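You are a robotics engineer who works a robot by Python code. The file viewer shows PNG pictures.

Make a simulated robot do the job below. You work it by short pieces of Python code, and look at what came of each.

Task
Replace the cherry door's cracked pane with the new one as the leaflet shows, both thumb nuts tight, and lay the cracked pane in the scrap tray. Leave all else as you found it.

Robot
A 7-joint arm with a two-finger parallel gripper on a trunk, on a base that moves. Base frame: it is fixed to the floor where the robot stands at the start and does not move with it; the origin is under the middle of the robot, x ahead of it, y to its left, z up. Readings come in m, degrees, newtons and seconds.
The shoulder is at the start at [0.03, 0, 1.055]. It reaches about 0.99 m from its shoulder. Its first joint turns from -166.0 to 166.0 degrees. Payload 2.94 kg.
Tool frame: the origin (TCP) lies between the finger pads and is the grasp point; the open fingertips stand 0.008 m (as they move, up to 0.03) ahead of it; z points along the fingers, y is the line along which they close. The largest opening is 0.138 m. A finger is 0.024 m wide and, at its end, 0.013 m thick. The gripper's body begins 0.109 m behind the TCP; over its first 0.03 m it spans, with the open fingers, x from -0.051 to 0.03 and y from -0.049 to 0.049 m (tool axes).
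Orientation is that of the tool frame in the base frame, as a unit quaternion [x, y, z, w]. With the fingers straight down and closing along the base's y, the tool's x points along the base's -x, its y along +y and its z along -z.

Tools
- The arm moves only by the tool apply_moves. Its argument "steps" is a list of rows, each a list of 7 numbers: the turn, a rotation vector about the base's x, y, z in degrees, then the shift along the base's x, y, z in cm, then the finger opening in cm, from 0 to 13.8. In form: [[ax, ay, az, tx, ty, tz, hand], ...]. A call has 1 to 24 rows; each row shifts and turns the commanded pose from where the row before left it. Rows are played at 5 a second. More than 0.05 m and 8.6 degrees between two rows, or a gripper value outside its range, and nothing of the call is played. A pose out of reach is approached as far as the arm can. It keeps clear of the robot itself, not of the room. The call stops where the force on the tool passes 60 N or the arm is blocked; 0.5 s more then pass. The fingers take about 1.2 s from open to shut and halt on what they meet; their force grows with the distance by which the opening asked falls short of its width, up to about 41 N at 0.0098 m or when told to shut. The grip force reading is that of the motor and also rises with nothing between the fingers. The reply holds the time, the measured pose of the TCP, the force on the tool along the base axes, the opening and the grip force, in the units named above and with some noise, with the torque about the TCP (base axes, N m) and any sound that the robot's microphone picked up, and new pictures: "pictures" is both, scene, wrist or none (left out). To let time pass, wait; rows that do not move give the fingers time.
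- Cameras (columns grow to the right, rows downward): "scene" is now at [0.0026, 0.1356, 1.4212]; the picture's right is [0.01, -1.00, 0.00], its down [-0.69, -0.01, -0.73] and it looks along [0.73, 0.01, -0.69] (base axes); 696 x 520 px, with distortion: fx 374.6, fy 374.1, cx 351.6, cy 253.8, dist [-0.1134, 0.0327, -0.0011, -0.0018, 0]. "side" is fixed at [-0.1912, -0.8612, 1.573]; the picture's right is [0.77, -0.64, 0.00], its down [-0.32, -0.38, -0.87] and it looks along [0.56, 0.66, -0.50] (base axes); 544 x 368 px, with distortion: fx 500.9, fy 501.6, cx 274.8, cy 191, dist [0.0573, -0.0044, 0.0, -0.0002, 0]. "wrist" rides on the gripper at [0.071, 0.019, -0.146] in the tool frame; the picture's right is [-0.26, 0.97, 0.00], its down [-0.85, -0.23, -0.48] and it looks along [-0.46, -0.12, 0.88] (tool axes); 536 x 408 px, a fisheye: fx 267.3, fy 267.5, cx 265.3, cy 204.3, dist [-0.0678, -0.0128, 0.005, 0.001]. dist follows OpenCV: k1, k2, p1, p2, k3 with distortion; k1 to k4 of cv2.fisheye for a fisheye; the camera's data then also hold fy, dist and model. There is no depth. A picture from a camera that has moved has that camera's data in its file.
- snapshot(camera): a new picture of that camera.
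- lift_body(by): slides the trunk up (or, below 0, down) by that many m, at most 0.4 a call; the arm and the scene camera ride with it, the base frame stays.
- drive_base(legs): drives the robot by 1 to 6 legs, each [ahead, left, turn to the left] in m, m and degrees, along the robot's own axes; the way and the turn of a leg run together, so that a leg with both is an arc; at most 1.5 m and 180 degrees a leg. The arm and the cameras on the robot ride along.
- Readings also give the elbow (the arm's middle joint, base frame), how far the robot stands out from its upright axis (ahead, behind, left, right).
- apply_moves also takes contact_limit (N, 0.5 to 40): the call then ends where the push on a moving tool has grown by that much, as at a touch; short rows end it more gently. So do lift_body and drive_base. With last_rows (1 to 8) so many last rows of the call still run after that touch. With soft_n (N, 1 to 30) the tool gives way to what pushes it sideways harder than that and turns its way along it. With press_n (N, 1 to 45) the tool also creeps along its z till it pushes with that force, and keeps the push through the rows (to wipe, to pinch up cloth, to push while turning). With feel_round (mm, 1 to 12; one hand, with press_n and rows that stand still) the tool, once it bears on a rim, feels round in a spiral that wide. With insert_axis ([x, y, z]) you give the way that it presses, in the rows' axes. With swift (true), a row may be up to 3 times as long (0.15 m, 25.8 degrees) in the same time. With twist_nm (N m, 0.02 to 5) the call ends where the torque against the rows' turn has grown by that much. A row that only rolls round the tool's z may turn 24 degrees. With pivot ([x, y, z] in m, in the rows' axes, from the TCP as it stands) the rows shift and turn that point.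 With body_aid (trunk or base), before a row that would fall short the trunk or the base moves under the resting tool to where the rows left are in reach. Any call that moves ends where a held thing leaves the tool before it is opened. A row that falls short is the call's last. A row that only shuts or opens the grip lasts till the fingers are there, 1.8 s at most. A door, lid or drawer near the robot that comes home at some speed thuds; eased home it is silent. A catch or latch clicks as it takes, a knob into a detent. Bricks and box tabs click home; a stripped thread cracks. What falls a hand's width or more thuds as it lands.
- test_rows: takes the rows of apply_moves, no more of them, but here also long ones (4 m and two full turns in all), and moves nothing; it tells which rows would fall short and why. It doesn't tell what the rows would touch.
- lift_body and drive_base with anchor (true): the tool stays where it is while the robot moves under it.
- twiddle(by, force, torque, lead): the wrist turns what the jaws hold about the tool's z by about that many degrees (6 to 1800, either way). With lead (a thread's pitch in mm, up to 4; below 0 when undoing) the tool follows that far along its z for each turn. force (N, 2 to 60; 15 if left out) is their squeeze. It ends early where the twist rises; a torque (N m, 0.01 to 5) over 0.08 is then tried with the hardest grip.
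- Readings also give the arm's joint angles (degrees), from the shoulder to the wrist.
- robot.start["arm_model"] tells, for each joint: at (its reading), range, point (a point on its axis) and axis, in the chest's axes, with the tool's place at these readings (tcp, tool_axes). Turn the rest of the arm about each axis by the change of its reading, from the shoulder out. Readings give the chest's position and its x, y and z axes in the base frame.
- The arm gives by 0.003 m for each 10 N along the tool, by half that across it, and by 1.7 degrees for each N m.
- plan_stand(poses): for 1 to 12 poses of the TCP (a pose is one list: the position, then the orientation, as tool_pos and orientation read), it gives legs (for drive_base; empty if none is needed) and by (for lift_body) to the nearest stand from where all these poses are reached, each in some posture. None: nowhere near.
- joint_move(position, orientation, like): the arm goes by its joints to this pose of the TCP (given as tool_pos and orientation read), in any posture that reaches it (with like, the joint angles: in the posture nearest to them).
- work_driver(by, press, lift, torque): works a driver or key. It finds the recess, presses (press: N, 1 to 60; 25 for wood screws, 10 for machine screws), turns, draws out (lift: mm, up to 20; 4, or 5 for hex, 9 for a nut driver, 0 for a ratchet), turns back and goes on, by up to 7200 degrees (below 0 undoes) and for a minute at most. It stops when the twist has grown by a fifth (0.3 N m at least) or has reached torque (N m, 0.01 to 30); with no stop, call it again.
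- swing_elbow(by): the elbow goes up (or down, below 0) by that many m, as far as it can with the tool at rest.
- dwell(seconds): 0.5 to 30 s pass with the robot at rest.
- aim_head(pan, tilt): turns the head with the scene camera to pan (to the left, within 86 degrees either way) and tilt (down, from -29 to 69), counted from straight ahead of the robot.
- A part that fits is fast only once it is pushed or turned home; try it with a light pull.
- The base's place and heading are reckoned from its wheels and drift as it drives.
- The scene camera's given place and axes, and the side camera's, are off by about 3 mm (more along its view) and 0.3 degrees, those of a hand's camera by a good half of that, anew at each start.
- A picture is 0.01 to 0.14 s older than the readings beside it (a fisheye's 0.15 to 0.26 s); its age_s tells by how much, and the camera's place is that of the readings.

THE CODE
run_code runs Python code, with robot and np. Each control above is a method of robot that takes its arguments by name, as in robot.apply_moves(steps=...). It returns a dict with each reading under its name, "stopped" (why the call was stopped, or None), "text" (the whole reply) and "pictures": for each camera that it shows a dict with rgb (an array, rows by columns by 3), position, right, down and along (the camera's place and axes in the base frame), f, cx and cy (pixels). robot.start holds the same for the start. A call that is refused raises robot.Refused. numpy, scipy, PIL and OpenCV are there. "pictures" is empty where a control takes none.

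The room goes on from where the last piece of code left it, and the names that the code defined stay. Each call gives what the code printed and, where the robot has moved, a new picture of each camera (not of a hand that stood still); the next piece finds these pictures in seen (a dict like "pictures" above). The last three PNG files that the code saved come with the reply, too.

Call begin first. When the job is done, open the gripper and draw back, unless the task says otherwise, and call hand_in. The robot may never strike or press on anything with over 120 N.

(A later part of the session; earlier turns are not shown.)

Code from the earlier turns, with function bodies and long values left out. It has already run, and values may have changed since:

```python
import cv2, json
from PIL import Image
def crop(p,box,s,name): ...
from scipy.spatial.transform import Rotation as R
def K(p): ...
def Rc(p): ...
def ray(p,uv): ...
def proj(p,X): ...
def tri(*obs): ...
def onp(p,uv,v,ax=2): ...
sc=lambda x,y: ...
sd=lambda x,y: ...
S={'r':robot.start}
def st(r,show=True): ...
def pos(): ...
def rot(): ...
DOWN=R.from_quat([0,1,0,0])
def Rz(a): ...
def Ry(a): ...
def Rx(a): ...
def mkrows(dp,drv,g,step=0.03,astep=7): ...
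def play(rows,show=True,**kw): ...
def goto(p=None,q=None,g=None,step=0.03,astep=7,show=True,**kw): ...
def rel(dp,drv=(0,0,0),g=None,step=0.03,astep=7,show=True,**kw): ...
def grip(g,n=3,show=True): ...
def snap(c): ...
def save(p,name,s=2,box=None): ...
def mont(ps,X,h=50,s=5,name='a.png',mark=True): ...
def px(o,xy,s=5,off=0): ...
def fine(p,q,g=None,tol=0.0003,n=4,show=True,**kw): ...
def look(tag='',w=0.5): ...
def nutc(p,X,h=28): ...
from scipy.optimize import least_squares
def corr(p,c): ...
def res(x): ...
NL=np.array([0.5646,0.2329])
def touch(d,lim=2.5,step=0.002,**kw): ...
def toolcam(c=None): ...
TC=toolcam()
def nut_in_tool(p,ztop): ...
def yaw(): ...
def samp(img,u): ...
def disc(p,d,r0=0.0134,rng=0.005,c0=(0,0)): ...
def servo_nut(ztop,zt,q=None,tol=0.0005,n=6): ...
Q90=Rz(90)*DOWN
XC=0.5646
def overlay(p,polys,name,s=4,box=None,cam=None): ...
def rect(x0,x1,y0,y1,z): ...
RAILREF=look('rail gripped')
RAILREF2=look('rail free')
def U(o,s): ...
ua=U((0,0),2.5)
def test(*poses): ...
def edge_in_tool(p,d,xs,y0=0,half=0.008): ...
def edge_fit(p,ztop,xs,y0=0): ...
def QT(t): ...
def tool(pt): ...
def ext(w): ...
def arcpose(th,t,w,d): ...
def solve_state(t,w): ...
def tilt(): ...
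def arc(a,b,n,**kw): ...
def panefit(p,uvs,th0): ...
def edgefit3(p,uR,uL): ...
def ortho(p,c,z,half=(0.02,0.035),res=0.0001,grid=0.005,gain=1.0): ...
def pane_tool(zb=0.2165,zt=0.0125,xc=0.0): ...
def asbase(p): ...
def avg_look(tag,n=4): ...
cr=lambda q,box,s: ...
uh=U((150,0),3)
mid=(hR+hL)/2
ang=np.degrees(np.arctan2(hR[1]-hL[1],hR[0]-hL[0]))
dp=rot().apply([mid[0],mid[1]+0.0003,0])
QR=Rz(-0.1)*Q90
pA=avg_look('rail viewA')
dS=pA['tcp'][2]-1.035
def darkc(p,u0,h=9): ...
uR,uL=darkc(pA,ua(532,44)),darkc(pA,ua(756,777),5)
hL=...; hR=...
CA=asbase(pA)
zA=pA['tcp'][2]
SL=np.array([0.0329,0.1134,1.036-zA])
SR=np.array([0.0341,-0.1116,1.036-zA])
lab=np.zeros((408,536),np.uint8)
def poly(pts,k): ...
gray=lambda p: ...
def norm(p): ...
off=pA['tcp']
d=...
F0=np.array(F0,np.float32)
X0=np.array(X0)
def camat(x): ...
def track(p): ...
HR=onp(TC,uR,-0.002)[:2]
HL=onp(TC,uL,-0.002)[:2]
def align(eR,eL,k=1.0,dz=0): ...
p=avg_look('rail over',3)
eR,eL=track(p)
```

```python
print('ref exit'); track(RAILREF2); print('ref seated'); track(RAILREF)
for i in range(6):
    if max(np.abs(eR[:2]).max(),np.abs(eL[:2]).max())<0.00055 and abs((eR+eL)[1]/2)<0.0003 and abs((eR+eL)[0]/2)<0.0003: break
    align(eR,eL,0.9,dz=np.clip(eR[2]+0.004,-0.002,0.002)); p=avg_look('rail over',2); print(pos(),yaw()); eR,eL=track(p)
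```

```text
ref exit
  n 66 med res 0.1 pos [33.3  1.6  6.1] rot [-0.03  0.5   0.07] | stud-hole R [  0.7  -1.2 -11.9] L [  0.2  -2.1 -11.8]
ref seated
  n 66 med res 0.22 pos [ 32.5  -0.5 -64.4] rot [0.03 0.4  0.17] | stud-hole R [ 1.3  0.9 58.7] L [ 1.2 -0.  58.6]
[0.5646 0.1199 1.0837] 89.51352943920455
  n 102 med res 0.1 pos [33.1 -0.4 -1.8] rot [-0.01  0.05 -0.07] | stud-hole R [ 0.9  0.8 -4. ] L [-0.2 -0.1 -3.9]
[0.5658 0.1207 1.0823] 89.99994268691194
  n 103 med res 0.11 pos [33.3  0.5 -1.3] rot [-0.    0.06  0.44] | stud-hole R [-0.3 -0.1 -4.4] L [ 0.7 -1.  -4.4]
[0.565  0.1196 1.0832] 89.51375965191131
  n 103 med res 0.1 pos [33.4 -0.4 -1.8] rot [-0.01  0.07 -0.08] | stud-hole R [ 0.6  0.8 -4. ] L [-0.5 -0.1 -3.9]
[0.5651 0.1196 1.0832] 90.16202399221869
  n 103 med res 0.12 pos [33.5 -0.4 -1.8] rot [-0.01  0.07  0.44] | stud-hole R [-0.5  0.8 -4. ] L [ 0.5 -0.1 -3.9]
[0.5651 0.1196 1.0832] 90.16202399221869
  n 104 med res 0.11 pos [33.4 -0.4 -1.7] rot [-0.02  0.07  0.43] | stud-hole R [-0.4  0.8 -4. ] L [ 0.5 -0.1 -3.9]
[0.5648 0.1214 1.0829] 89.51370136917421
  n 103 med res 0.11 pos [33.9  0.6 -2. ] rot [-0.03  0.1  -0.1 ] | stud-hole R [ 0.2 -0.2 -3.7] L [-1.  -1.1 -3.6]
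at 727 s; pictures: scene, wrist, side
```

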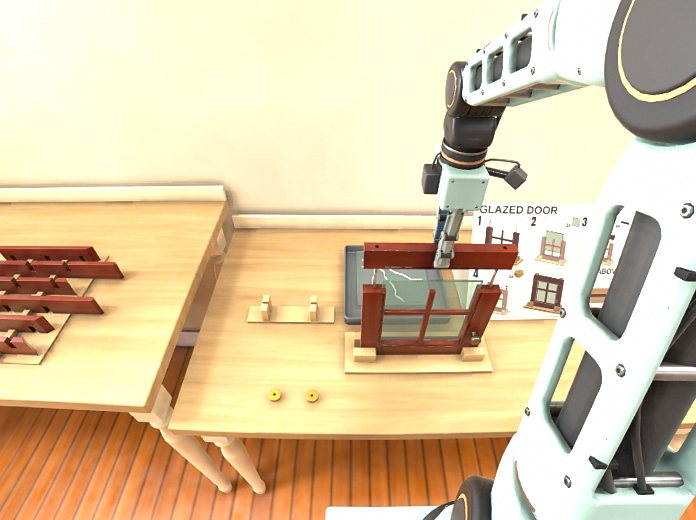

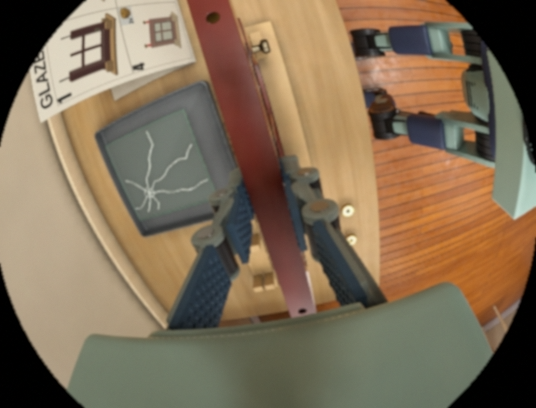

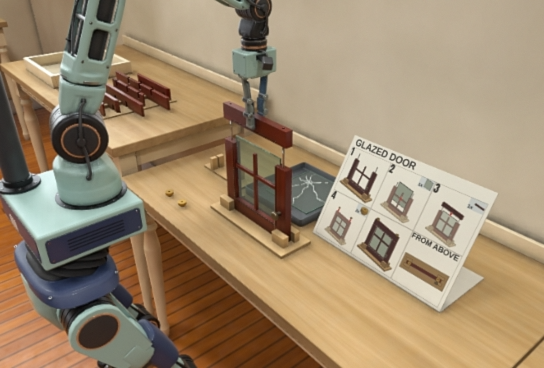

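```python
rel([-0.0005,-0.0002,0],[0,0,0.12],show=False); p=avg_look('rail over',2); eR,eL=track(p)
r=touch([0,0,-0.016],lim=2,step=0.001); st(robot.dwell(seconds=0.6))
p=avg_look('rail enter',2); eR,eL=track(p)
Image.fromarray(cr(snap('side'),(215,95,300,175),11)).save('c.png')
```

```text
n 103 med res 0.1 pos [33.9  0.6 -2. ] rot [-0.02  0.09 -0.09] | stud-hole R [ 0.1 -0.1 -3.7] L [-1.  -1.  -3.6]
t 730.4 pos [0.5645, 0.1218, 1.0777] q [-0.704, 0.71, 0.0, 0.0] F [-0.4, -0.2, -1.0] T [0.05, 0.0, 0.03] open 0.0219 ff 39.0 stop stopped in row 10: the force on the tool changed by as much as was asked; the commanded pose now lies on the row's line, as far along as the tool got
   > joints allow a turn about the tool's z of: [270.0, -90.0]
   > stopped in row 10: the force on the tool changed by as much as was asked; the commanded pose now lies on the row's line, as far along as the tool got
t 731.0 pos [0.5645, 0.1218, 1.0777] q [-0.704, 0.71, 0.0, 0.0] F [-0.8, -0.8, -0.4] T [0.08, 0.01, 0.04] open 0.0219 ff 39.4 stop None
   > mean force: [-0.46, -0.1, -0.8]
  n 102 med res 0.09 pos [33.   0.5 -8.2] rot [0.06 0.09 0.08] | stud-hole R [ 0.7 -0.1  2.6] L [ 0.3 -1.   2.4]
at 732 s; pictures: scene, wrist, side, c.png
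```

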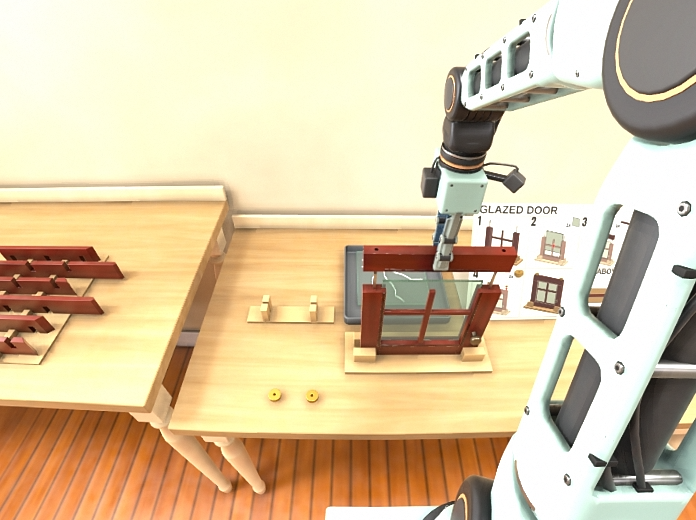

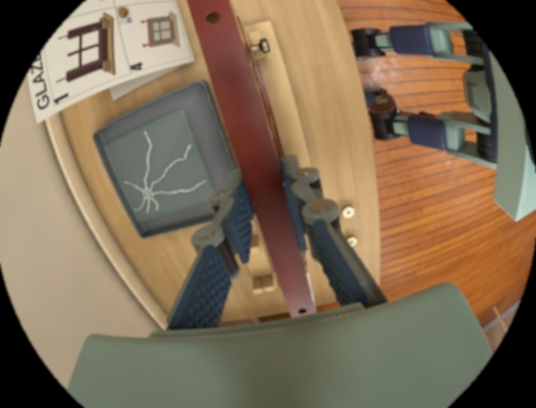

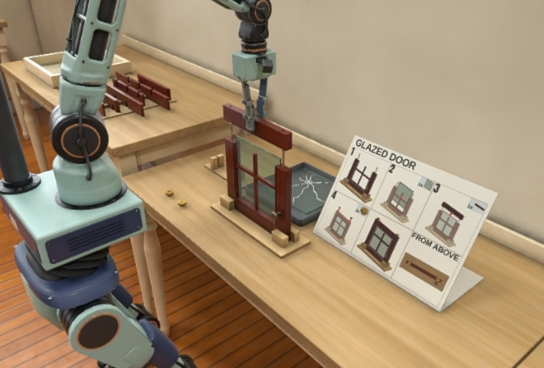

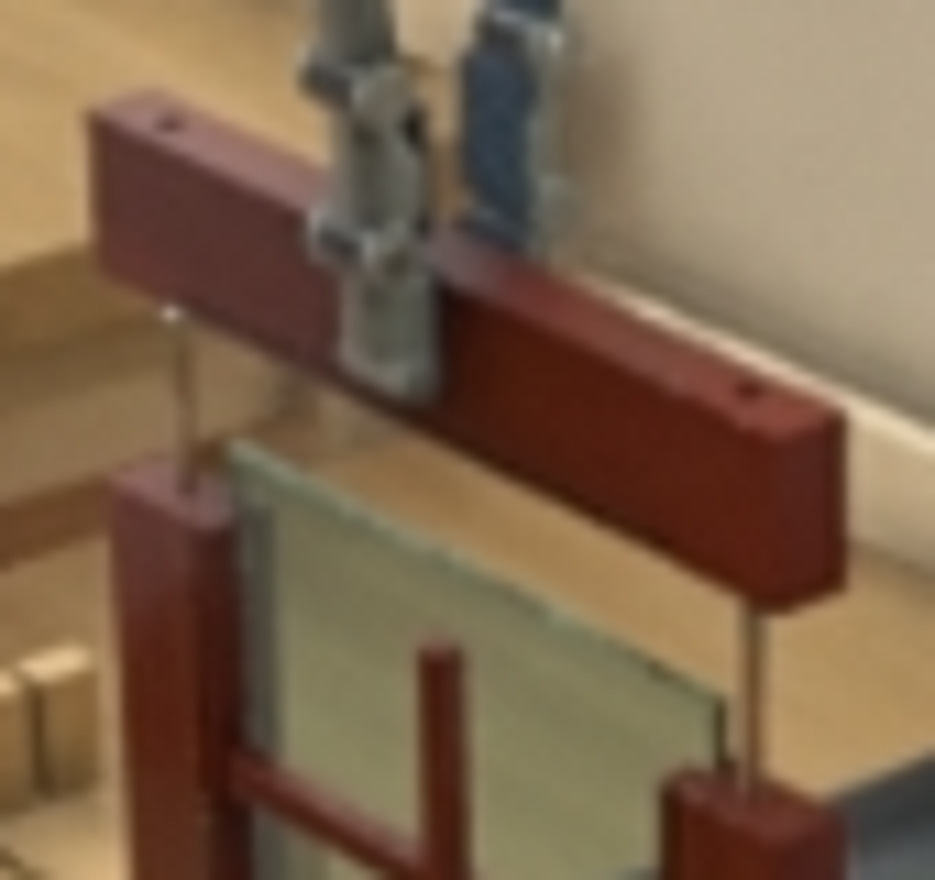

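```python
rel([0.0007,-0.0008,0.0],show=False); st(robot.dwell(seconds=0.5)); p=avg_look('rail enter',2); eR,eL=track(p)
r=touch([0,0,-0.010],lim=2.5,step=0.001); st(robot.dwell(seconds=0.6))
p=avg_look('rail enter',2); eR,eL=track(p)
```

```text
t 732.9 pos [0.5639, 0.1208, 1.0764] q [-0.704, 0.71, -0.001, -0.001] F [0.0, 0.0, -1.4] T [0.01, 0.05, 0.02] open 0.0219 ff 38.9 stop None
   > mean force: [-0.72, -0.17, -1.37]
  n 102 med res 0.11 pos [33.1 -0.5 -8.8] rot [0.04 0.1  0.06] | stud-hole R [0.6 0.8 3.2] L [ 0.1 -0.1  3. ]
t 736.2 pos [0.564, 0.1205, 1.0669] q [-0.704, 0.71, -0.001, -0.001] F [-0.5, 0.2, -1.2] T [-0.03, -0.01, 0.02] open 0.0219 ff 39.4 stop None
   > joints allow a turn about the tool's z of: [270.0, -90.0]
t 736.8 pos [0.564, 0.1205, 1.067] q [-0.704, 0.71, -0.001, -0.001] F [-0.3, 0.0, -1.3] T [0.03, 0.01, 0.05] open 0.0219 ff 38.9 stop None
   > mean force: [-0.15, 0.17, -1.36]
  n 103 med res 0.1 pos [ 33.1  -0.5 -18.2] rot [0.04 0.1  0.09] | stud-hole R [ 0.6  0.9 12.6] L [ 0.1  0.  12.4]
at 738 s; pictures: scene, wrist, side
```

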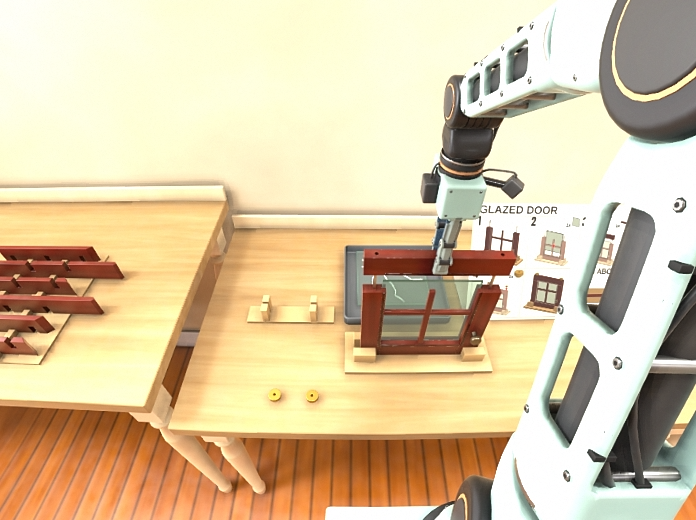

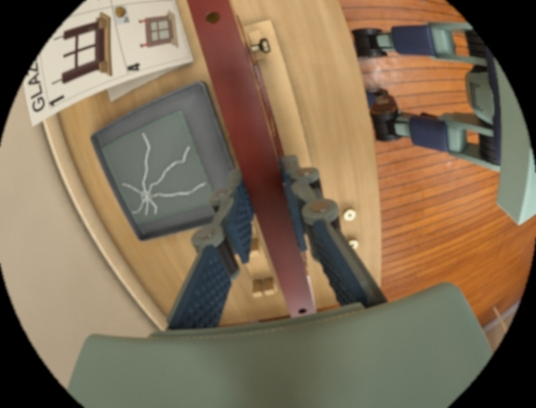

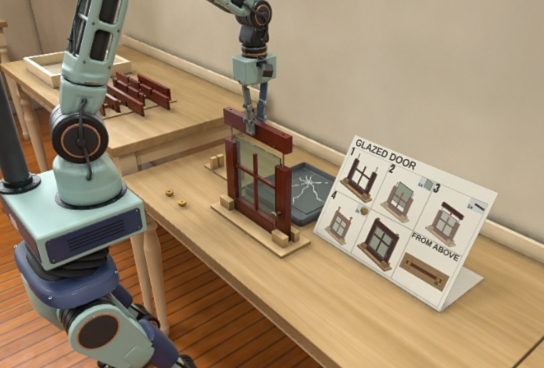

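```python
r=touch([0.0006,0,-0.026],lim=3,step=0.002); st(robot.dwell(seconds=0.5))
p=avg_look('rail mid',2); eR,eL=track(p)
if not r['stopped']:
    r=touch([0,0,-0.028],lim=3,step=0.0012); st(robot.dwell(seconds=0.6))
    p=avg_look('rail down',2); eR,eL=track(p)
Image.fromarray(cr(snap('side'),(215,105,300,185),11)).save('c.png'); Image.fromarray(cr(snap('scene'),(350,250,530,315),8)).save('b.png')
```

```text
t 741.0 pos [0.5645, 0.1195, 1.0399] q [-0.704, 0.71, -0.001, -0.001] F [-0.3, 0.2, -1.4] T [0.04, -0.08, 0.0] open 0.0219 ff 39.1 stop None
   > joints allow a turn about the tool's z of: [320.0, -130.0]
t 741.5 pos [0.5645, 0.1195, 1.04] q [-0.704, 0.71, -0.001, -0.001] F [0.2, 0.8, -1.4] T [0.0, 0.01, 0.02] open 0.0219 ff 39.6 stop None
   > mean force: [-0.14, 0.12, -1.46]
  n 98 med res 0.14 pos [ 33.3  -0.9 -44.3] rot [0.02 0.09 0.06] | stud-hole R [ 0.4  1.3 38.6] L [-0.2  0.4 38.5]
t 744.9 pos [0.5651, 0.1204, 1.0314] q [-0.705, 0.709, -0.001, -0.001] F [-1.4, -0.6, -2.1] T [-0.05, 0.08, 0.16] open 0.0219 ff 39.0 stop stopped in row 9: the force on the tool changed by as much as was asked; the commanded pose now lies on the row's line, as far along as the tool got
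   > joints allow a turn about the tool's z of: [320.0, -130.0]
   > stopped in row 9: the force on the tool changed by as much as was asked; the commanded pose now lies on the row's line, as far along as the tool got
t 745.5 pos [0.5651, 0.1204, 1.0314] q [-0.705, 0.709, -0.001, -0.001] F [-1.3, 0.9, -2.2] T [-0.07, 0.04, 0.14] open 0.0219 ff 39.3 stop None
   > mean force: [-1.19, 0.16, -2.03]
  n 98 med res 0.18 pos [ 33.9  -0.5 -54. ] rot [-0.07  0.16  0.23] | stud-hole R [-0.4  0.9 48.1] L [-0.3  0.  48.4]
at 747 s; pictures: scene, wrist, side, c.png, b.png
```

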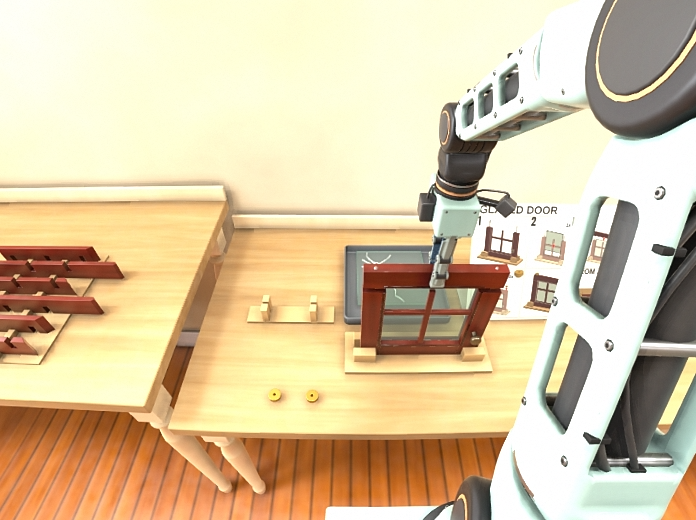

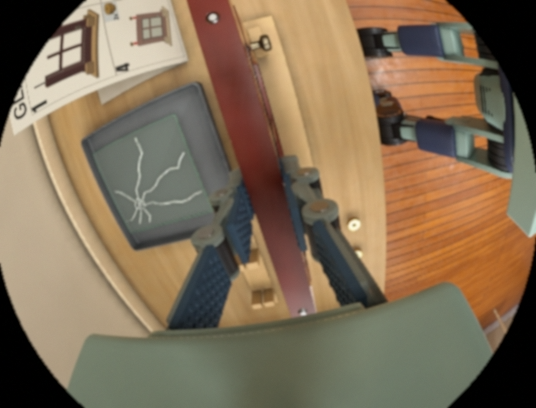

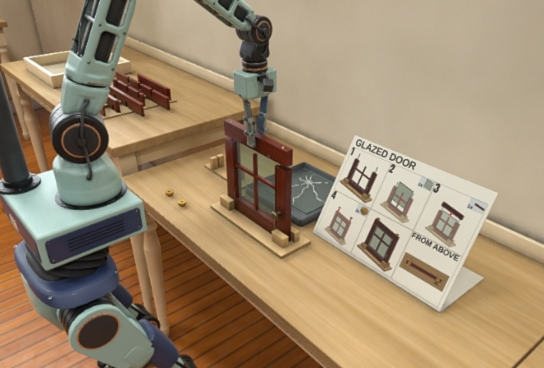

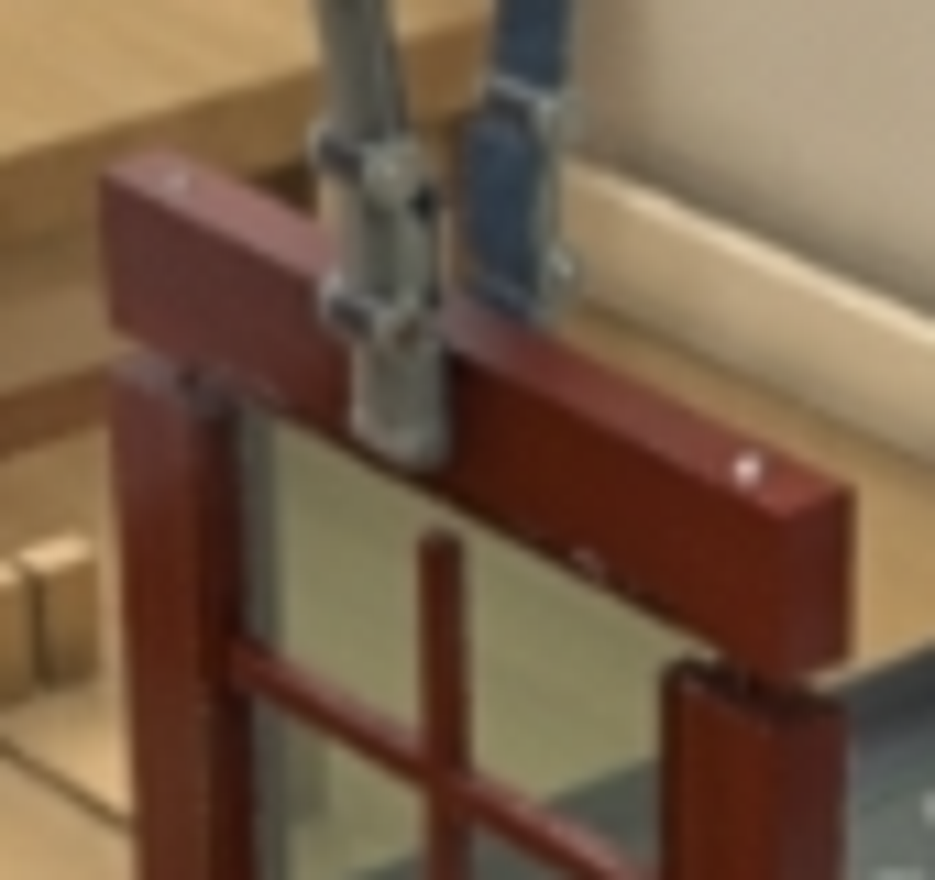

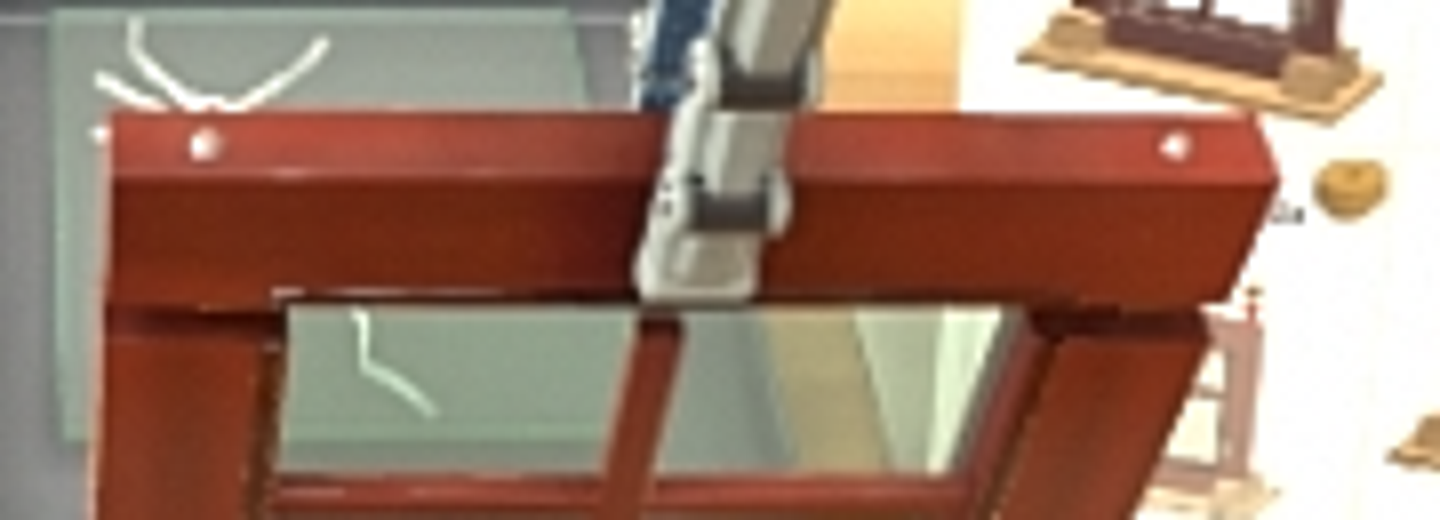

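```python
r=touch([-0.0003,0,-0.016],lim=5,step=0.001); st(robot.dwell(seconds=0.6))
p=avg_look('rail down',2); eR,eL=track(p)
Image.fromarray(cr(snap('side'),(215,105,300,185),11)).save('c.png'); Image.fromarray(cr(snap('scene'),(350,250,530,315),8)).save('b.png')
```

```text
t 750.2 pos [0.5659, 0.1207, 1.0193] q [-0.704, 0.71, 0.0, -0.001] F [-0.3, -0.8, 0.1] T [0.07, 0.06, 0.08] open 0.0219 ff 39.5 stop stopped in row 16: the force on the tool changed by as much as was asked; the commanded pose now lies on the row's line, as far along as the tool got
   > joints allow a turn about the tool's z of: [320.0, -130.0]
   > stopped in row 16: the force on the tool changed by as much as was asked; the commanded pose now lies on the row's line, as far along as the tool got
t 750.8 pos [0.5659, 0.1207, 1.0193] q [-0.704, 0.71, 0.0, 0.0] F [-0.8, 1.3, 1.2] T [-0.13, 0.09, 0.05] open 0.0219 ff 39.0 stop None
   > mean force: [-0.3, 0.65, 0.08]
  n 97 med res 0.2 pos [ 33.6  -0.4 -64.6] rot [0.09 0.15 0.05] | stud-hole R [ 0.2  0.7 59.1] L [-0.3 -0.2 58.8]
at 752 s; pictures: scene, wrist, side, c.png, b.png
```

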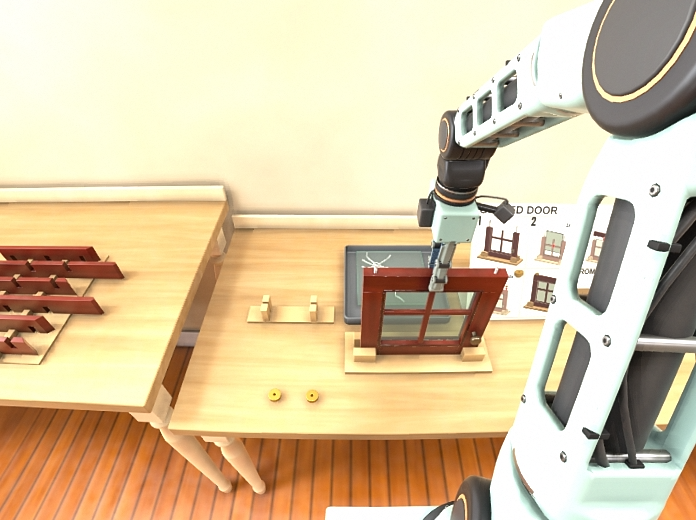

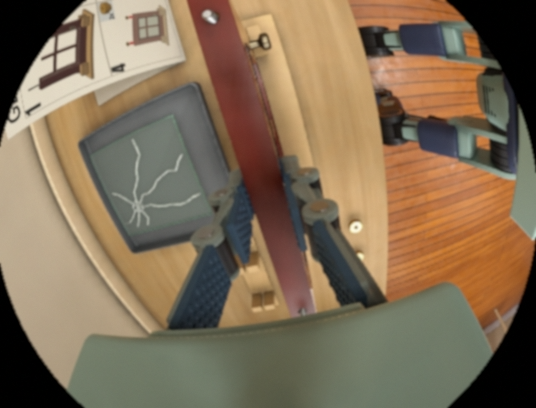

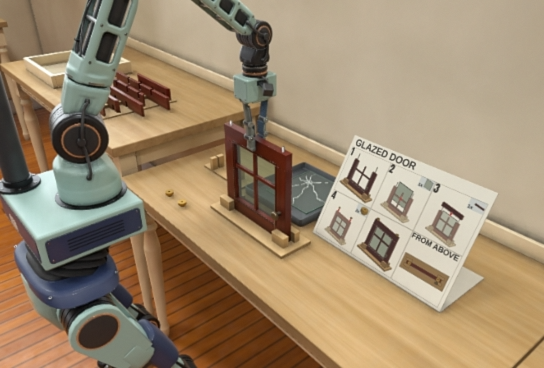

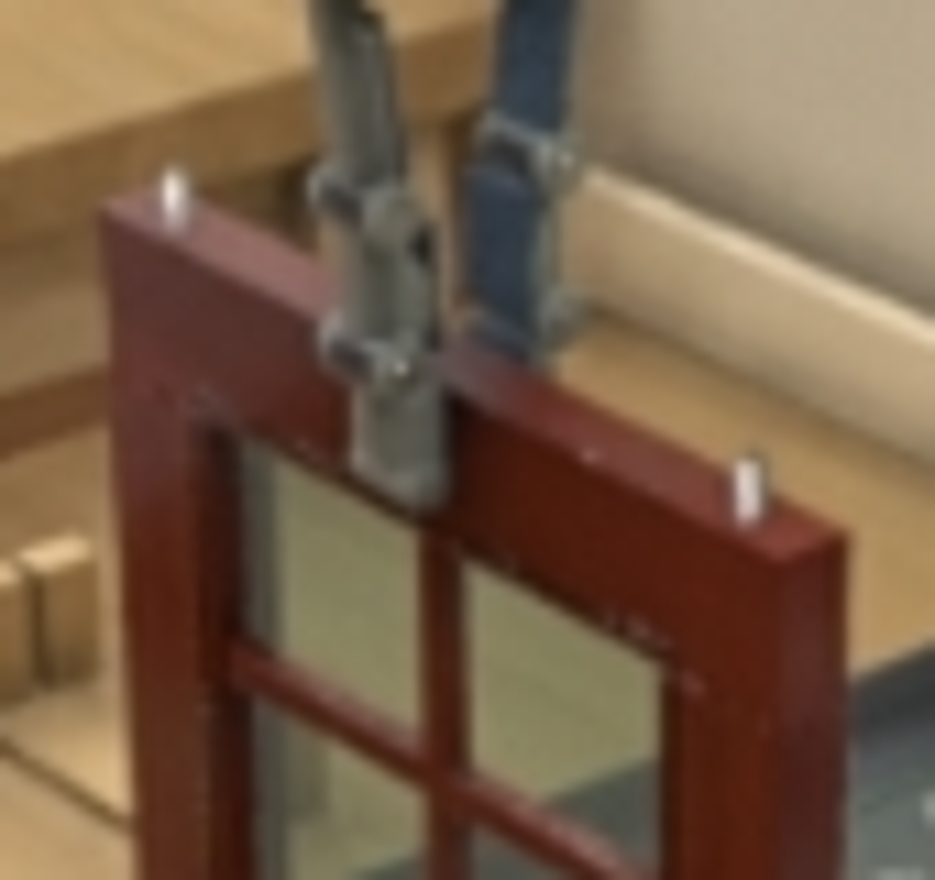

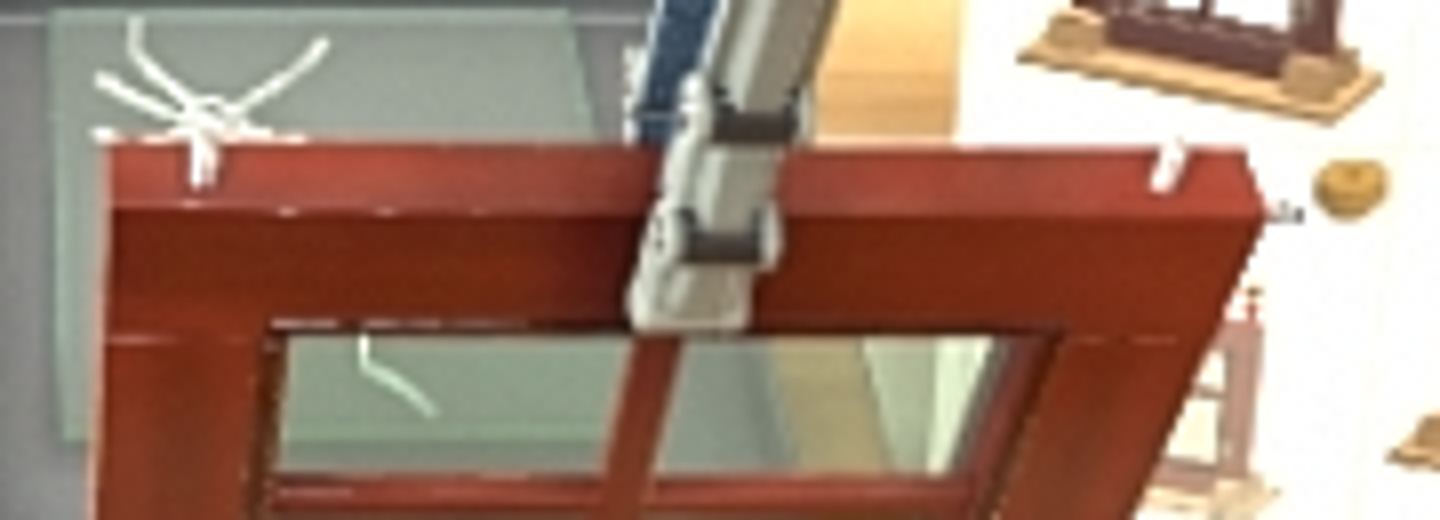

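```python
r=touch([0,0,-0.003],lim=6,step=0.0005); st(robot.dwell(seconds=0.5))
grip(2.5,2,show=False); grip(4.2,2); rel([0,0,0.07],step=0.012,show=False)
goto([0.47,0.36,1.10],DOWN,show=False); goto([0.4512,0.3595,0.80],DOWN)
print(S['r']['joint angles'],S['r']['elbow'])
p=look('nutL table'); print(disc(p,pos()[2]-0.7535)); save(p,'a.png',6,(196,102,336,242))
```

```text
t 753.4 pos [0.5657, 0.1208, 1.0193] q [-0.705, 0.709, 0.0, -0.001] F [-0.3, 0.0, 1.2] T [-0.24, 0.05, -0.05] open 0.0219 ff 39.4 stop stopped in row 6: the force on the tool changed by as much as was asked; the commanded pose now lies on the row's line, as far along as the tool got
   > joints allow a turn about the tool's z of: [320.0, -130.0]
   > stopped in row 6: the force on the tool changed by as much as was asked; the commanded pose now lies on the row's line, as far along as the tool got
t 753.9 pos [0.5657, 0.1207, 1.0193] q [-0.705, 0.709, 0.0, -0.001] F [-1.1, -0.1, 0.8] T [0.24, 0.06, 0.08] open 0.0219 ff 39.3 stop None
   > mean force: [-0.13, -0.14, -0.18]
t 755.3 pos [0.5657, 0.1207, 1.0193] q [-0.705, 0.709, 0.0, -0.001] F [-0.2, 0.1, -0.2] T [-0.01, -0.03, -0.03] open 0.0419 ff 0.2 stop None
   > mean force: [0.28, -0.12, -0.15]
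   > joints allow a turn about the tool's z of: [320.0, -130.0]
t 762.7 pos [0.4514, 0.3589, 0.7977] q [0.001, 1.0, 0.003, -0.001] F [-0.4, -0.1, 0.2] T [0.01, -0.01, 0.03] open 0.042 ff 0.1 stop None
   > joints allow a turn about the tool's z of: [200.0, -270.0]
[-26.5, 42.8, 7.7, 121.8, -18.0, 16.3, 49.3] [0.3602, 0.2619, 1.3974]
(array([0.     , 0.00015]), np.float32(0.048627343))
at 764 s; pictures: scene, wrist, side, a.png
```

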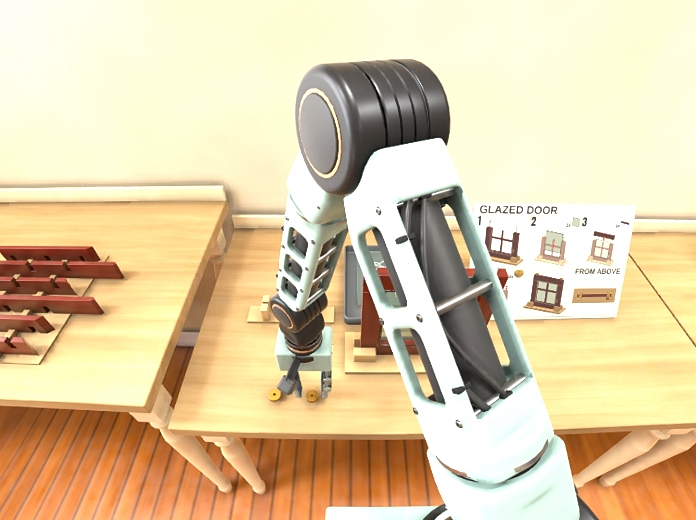

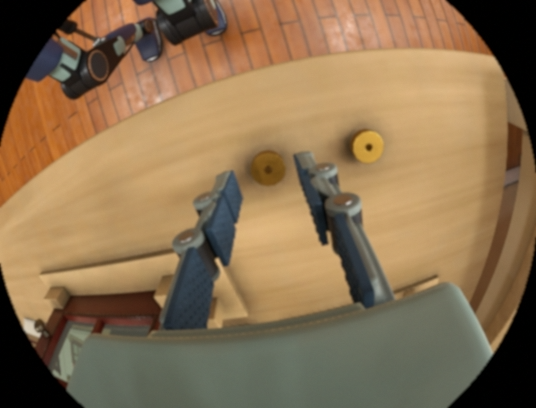

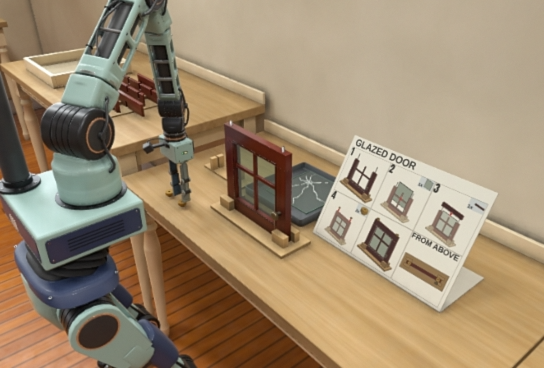

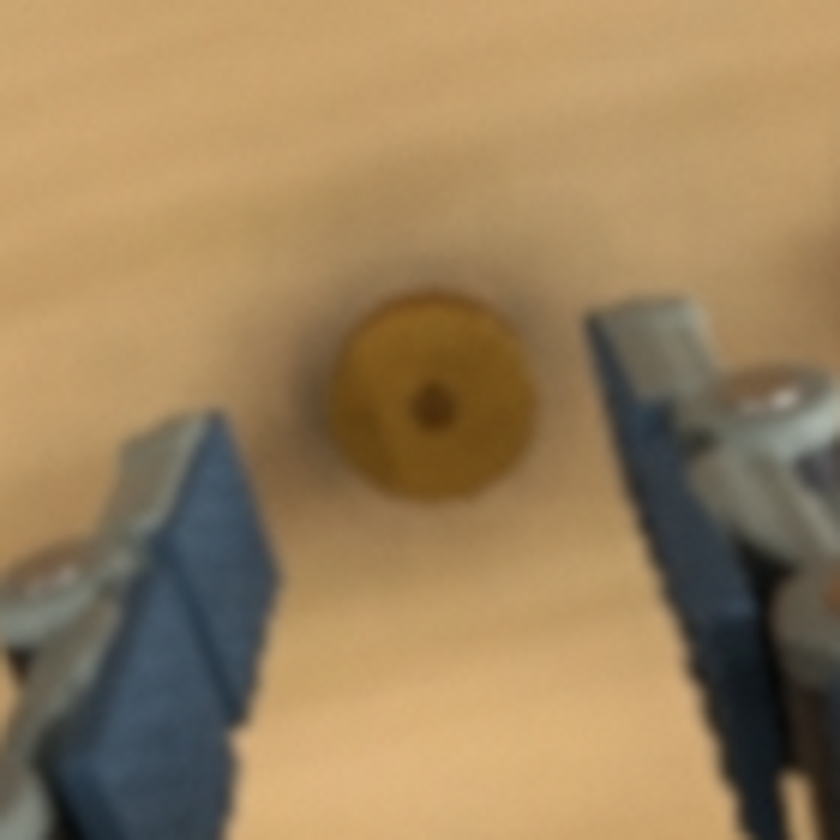

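```python
def servo_nut(ztop,zt,tol=0.0005,n=5):
    for i in range(n):
        p=avg_look('servo',2); e,s=disc(p,pos()[2]-ztop); e=e-[0.0006,-0.0003]; dz=zt-pos()[2]
        print('  off',(e[:2]*1000).round(1),'dz',round(dz*1000,1),pos(),round(s,3))
        if np.abs(e[:2]).max()<=tol and abs(dz)<0.0012: break
        d=rot().apply([e[0],e[1],0]); d[2]=dz
        d=d*(1 if i==0 else 0.7)
        touch(d,lim=4,step=0.003,show=False)
    return p
servo_nut(0.7535,0.7735)
grip(3.0,1,show=False); grip(1.5,3); ZP=pos()[2]
rel([0,0,0.03],step=0.01,show=False)
goto([0.45,0.36,1.12],DOWN,show=False); goto([*NL,1.125],DOWN,show=False)
goto([NL[0],NL[1]+0.0005,1.12],DOWN)
p=avg_look('nutL over'); print(disc(p,ZP-0.7535)); save(p,'a.png',8,(216,112,316,212))
```

```text
off [-0.7  0.4] dz -24.5 [0.4514 0.3591 0.798 ] 0.047
  off [-0.1 -0.1] dz -2.3 [0.4525 0.3597 0.7758] 0.045
  off [-0.9  0.4] dz -1.7 [0.4529 0.3592 0.7752] 0.043
  off [ 1.2 -0.1] dz 2.0 [0.4526 0.36   0.7715] 0.044
  off [-1.2 -0.5] dz -2.4 [0.4529 0.3585 0.7759] 0.043
t 774.9 pos [0.4525, 0.3604, 0.7711] q [0.001, 1.0, 0.003, -0.001] F [0.1, 0.2, 0.2] T [0.0, -0.01, 0.02] open 0.0267 ff 40.9 stop None
   > mean force: [0.05, -0.14, 0.24]
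   > joints allow a turn about the tool's z of: [200.0, -270.0]
t 780.7 pos [0.5653, 0.2337, 1.1198] q [0.0, 1.0, 0.0, 0.001] F [0.0, 1.0, -0.7] T [-0.01, 0.01, 0.01] open 0.0267 ff 40.9 stop None
   > joints allow a turn about the tool's z of: [160.0, -240.0]
(array([ 0.00225, -0.00025]), np.float32(0.09835686))
at 782 s; pictures: scene, wrist, side, a.png
```

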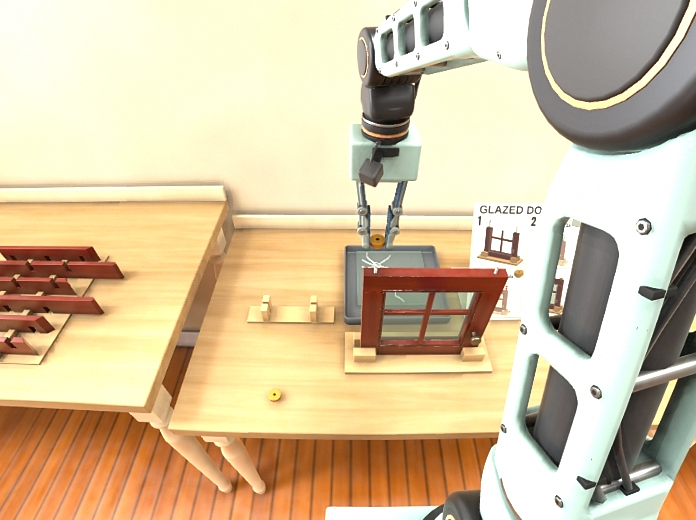

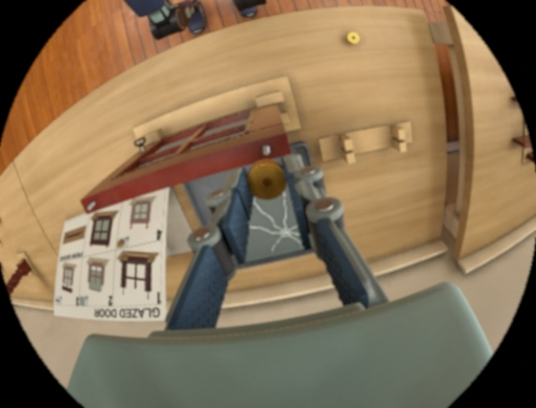

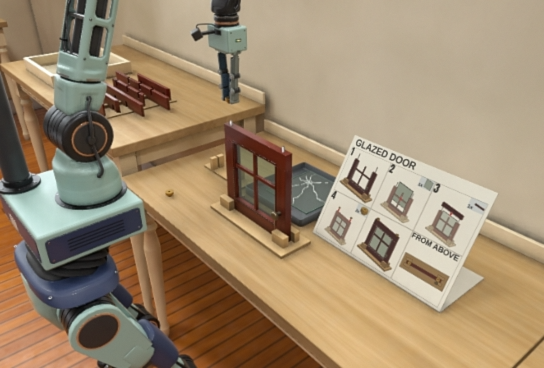

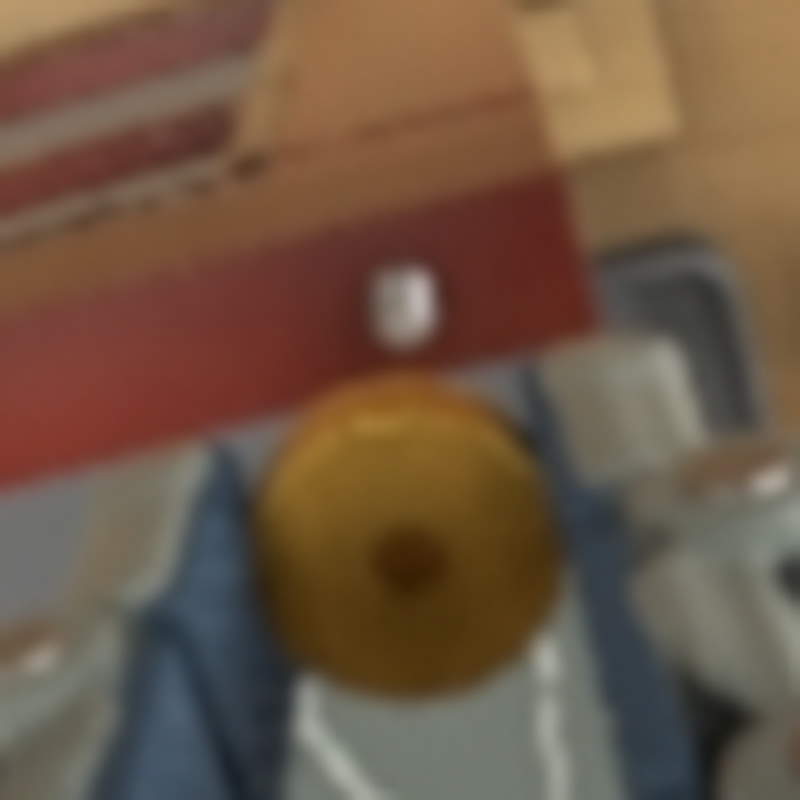

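```python
u8=U((216,112),8)
for d in (0.0165,0.0176,0.0187): print(d,onp(TC,u8(407,561),d),disc(p,d)[0])
stud=onp(TC,u8(403,321),p['tcp'][2]-1.0345); print('stud',stud,'base',onp(TC,u8(403,283),p['tcp'][2]-1.023), 'world',p['tcp']+p['q'].apply(stud))
nut=onp(TC,u8(407,561),0.0178)
dp=rot().apply([*(stud-nut)[:2],0]); dp[2]=1.072-pos()[2]; print(dp)
rel(dp,step=0.006)
r=touch([0,0,-0.02],lim=2.5,step=0.001); st(robot.dwell(seconds=0.6))
p=avg_look('nutL on',2); save(p,'a.png',8,(216,112,316,212)); Image.fromarray(cr(snap('side'),(205,95,260,145),14)).save('c.png')
```

```text
0.0165 [ 0.0014 -0.0004  0.0165] [ 0.00275 -0.00015]
0.0176 [ 0.0009 -0.0005  0.0176] [ 0.00225 -0.00025]
0.0187 [ 0.0005 -0.0006  0.0187] [ 0.00165 -0.0004 ]
stud [ 0.0012 -0.0008  0.0851] base [ 0.0023 -0.0005  0.0966] world [0.5642702  0.2329     1.03449777]
[-0.0004 -0.0003 -0.0476]
t 783.8 pos [0.5643, 0.2328, 1.0728] q [0.0, 1.0, 0.0, 0.001] F [0.3, -1.1, 0.1] T [0.0, -0.02, 0.01] open 0.0267 ff 40.8 stop None
   > joints allow a turn about the tool's z of: [170.0, -240.0]
t 785.9 pos [0.5662, 0.231, 1.0666] q [0.0, 1.0, 0.002, 0.001] F [0.0, 1.7, 0.9] T [0.07, -0.01, 0.02] open 0.0267 ff 40.2 stop stopped in row 8: the force on the tool changed by as much as was asked; the commanded pose now lies on the row's line, as far along as the tool got
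   > joints allow a turn about the tool's z of: [170.0, -230.0]
   > stopped in row 8: the force on the tool changed by as much as was asked; the commanded pose now lies on the row's line, as far along as the tool got
t 786.5 pos [0.5662, 0.2309, 1.0666] q [0.0, 1.0, 0.002, 0.001] F [0.0, 1.2, 1.3] T [0.1, -0.02, 0.02] open 0.0267 ff 40.9 stop None
   > mean force: [-0.01, 2.57, 0.39]
at 788 s; pictures: scene, wrist, side, a.png, c.png
```

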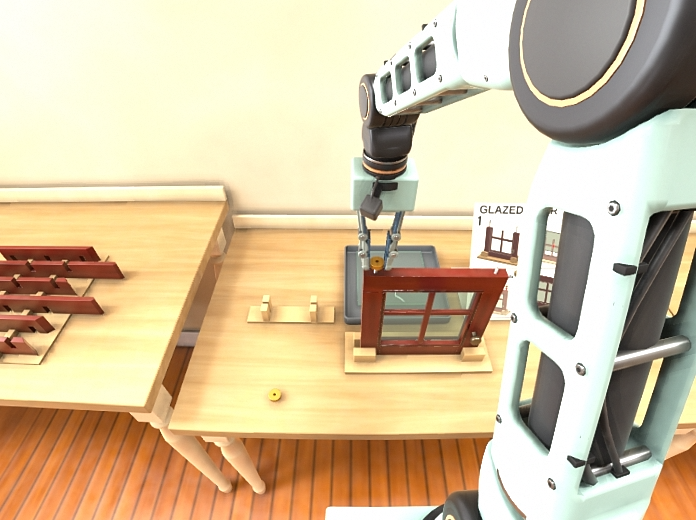

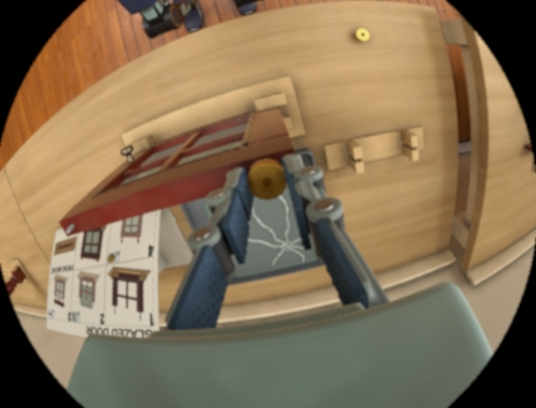

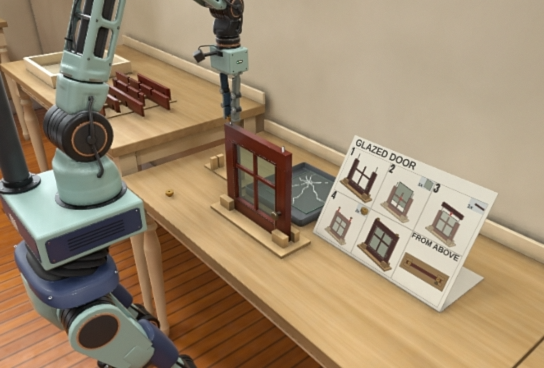

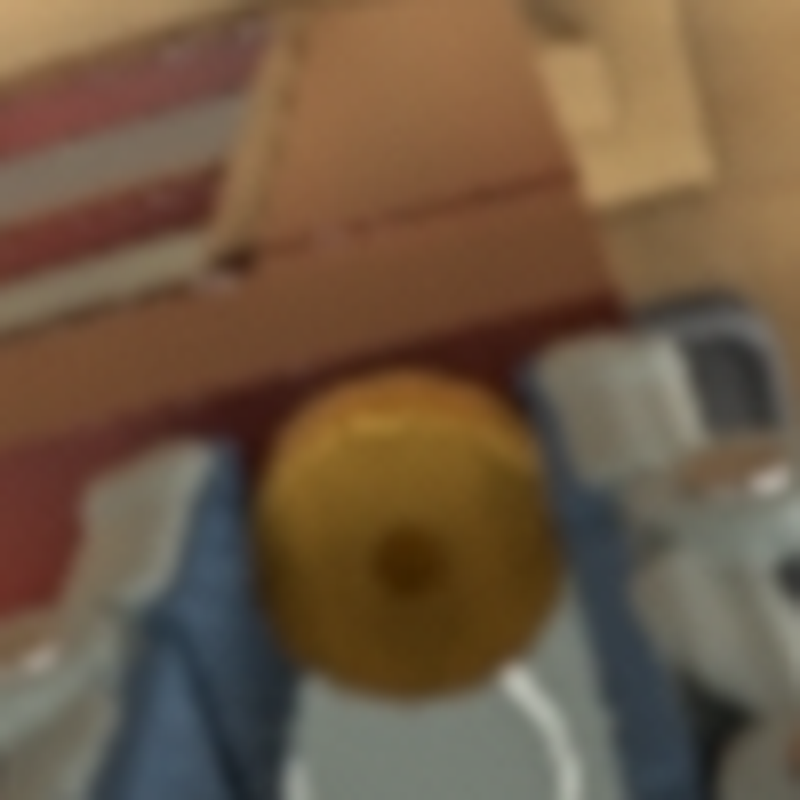

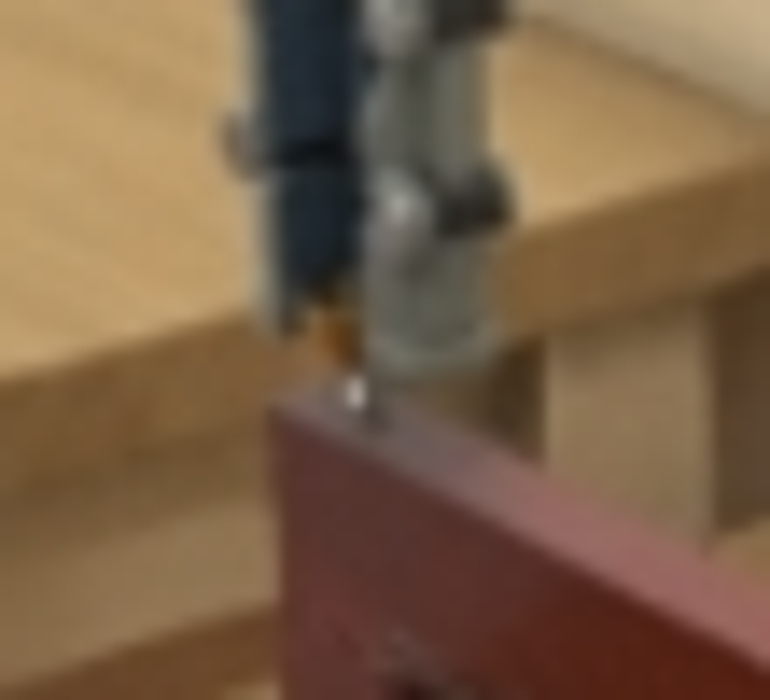

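```python
rel([0,0.001,0],show=False); st(robot.dwell(seconds=0.6))
r=touch([0,0,-0.012],lim=3,step=0.001); st(robot.dwell(seconds=0.6))
p=avg_look('nutL on',2); save(p,'a.png',8,(216,112,316,212)); Image.fromarray(cr(snap('side'),(205,95,260,145),14)).save('c.png')
```

```text
t 788.6 pos [0.5662, 0.2309, 1.0668] q [0.0, 1.0, 0.001, 0.001] F [0.7, 1.0, 0.2] T [0.02, -0.01, 0.03] open 0.0267 ff 41.0 stop None
   > mean force: [-0.1, 1.19, 0.08]
t 791.4 pos [0.5654, 0.2346, 1.0585] q [0.0, 1.0, 0.001, 0.001] F [-0.1, 1.0, 0.5] T [0.07, -0.01, -0.01] open 0.0262 ff 40.8 stop stopped in row 11: the force on the tool changed by as much as was asked; the commanded pose now lies on the row's line, as far along as the tool got
   > joints allow a turn about the tool's z of: [170.0, -230.0]
   > stopped in row 11: the force on the tool changed by as much as was asked; the commanded pose now lies on the row's line, as far along as the tool got
t 792.0 pos [0.5654, 0.2346, 1.0585] q [0.0, 1.0, 0.002, 0.001] F [0.2, 1.4, -0.6] T [0.07, 0.03, 0.0] open 0.0262 ff 40.9 stop None
   > mean force: [0.11, 1.08, 0.07]
at 793 s; pictures: scene, wrist, side, a.png, c.png
```

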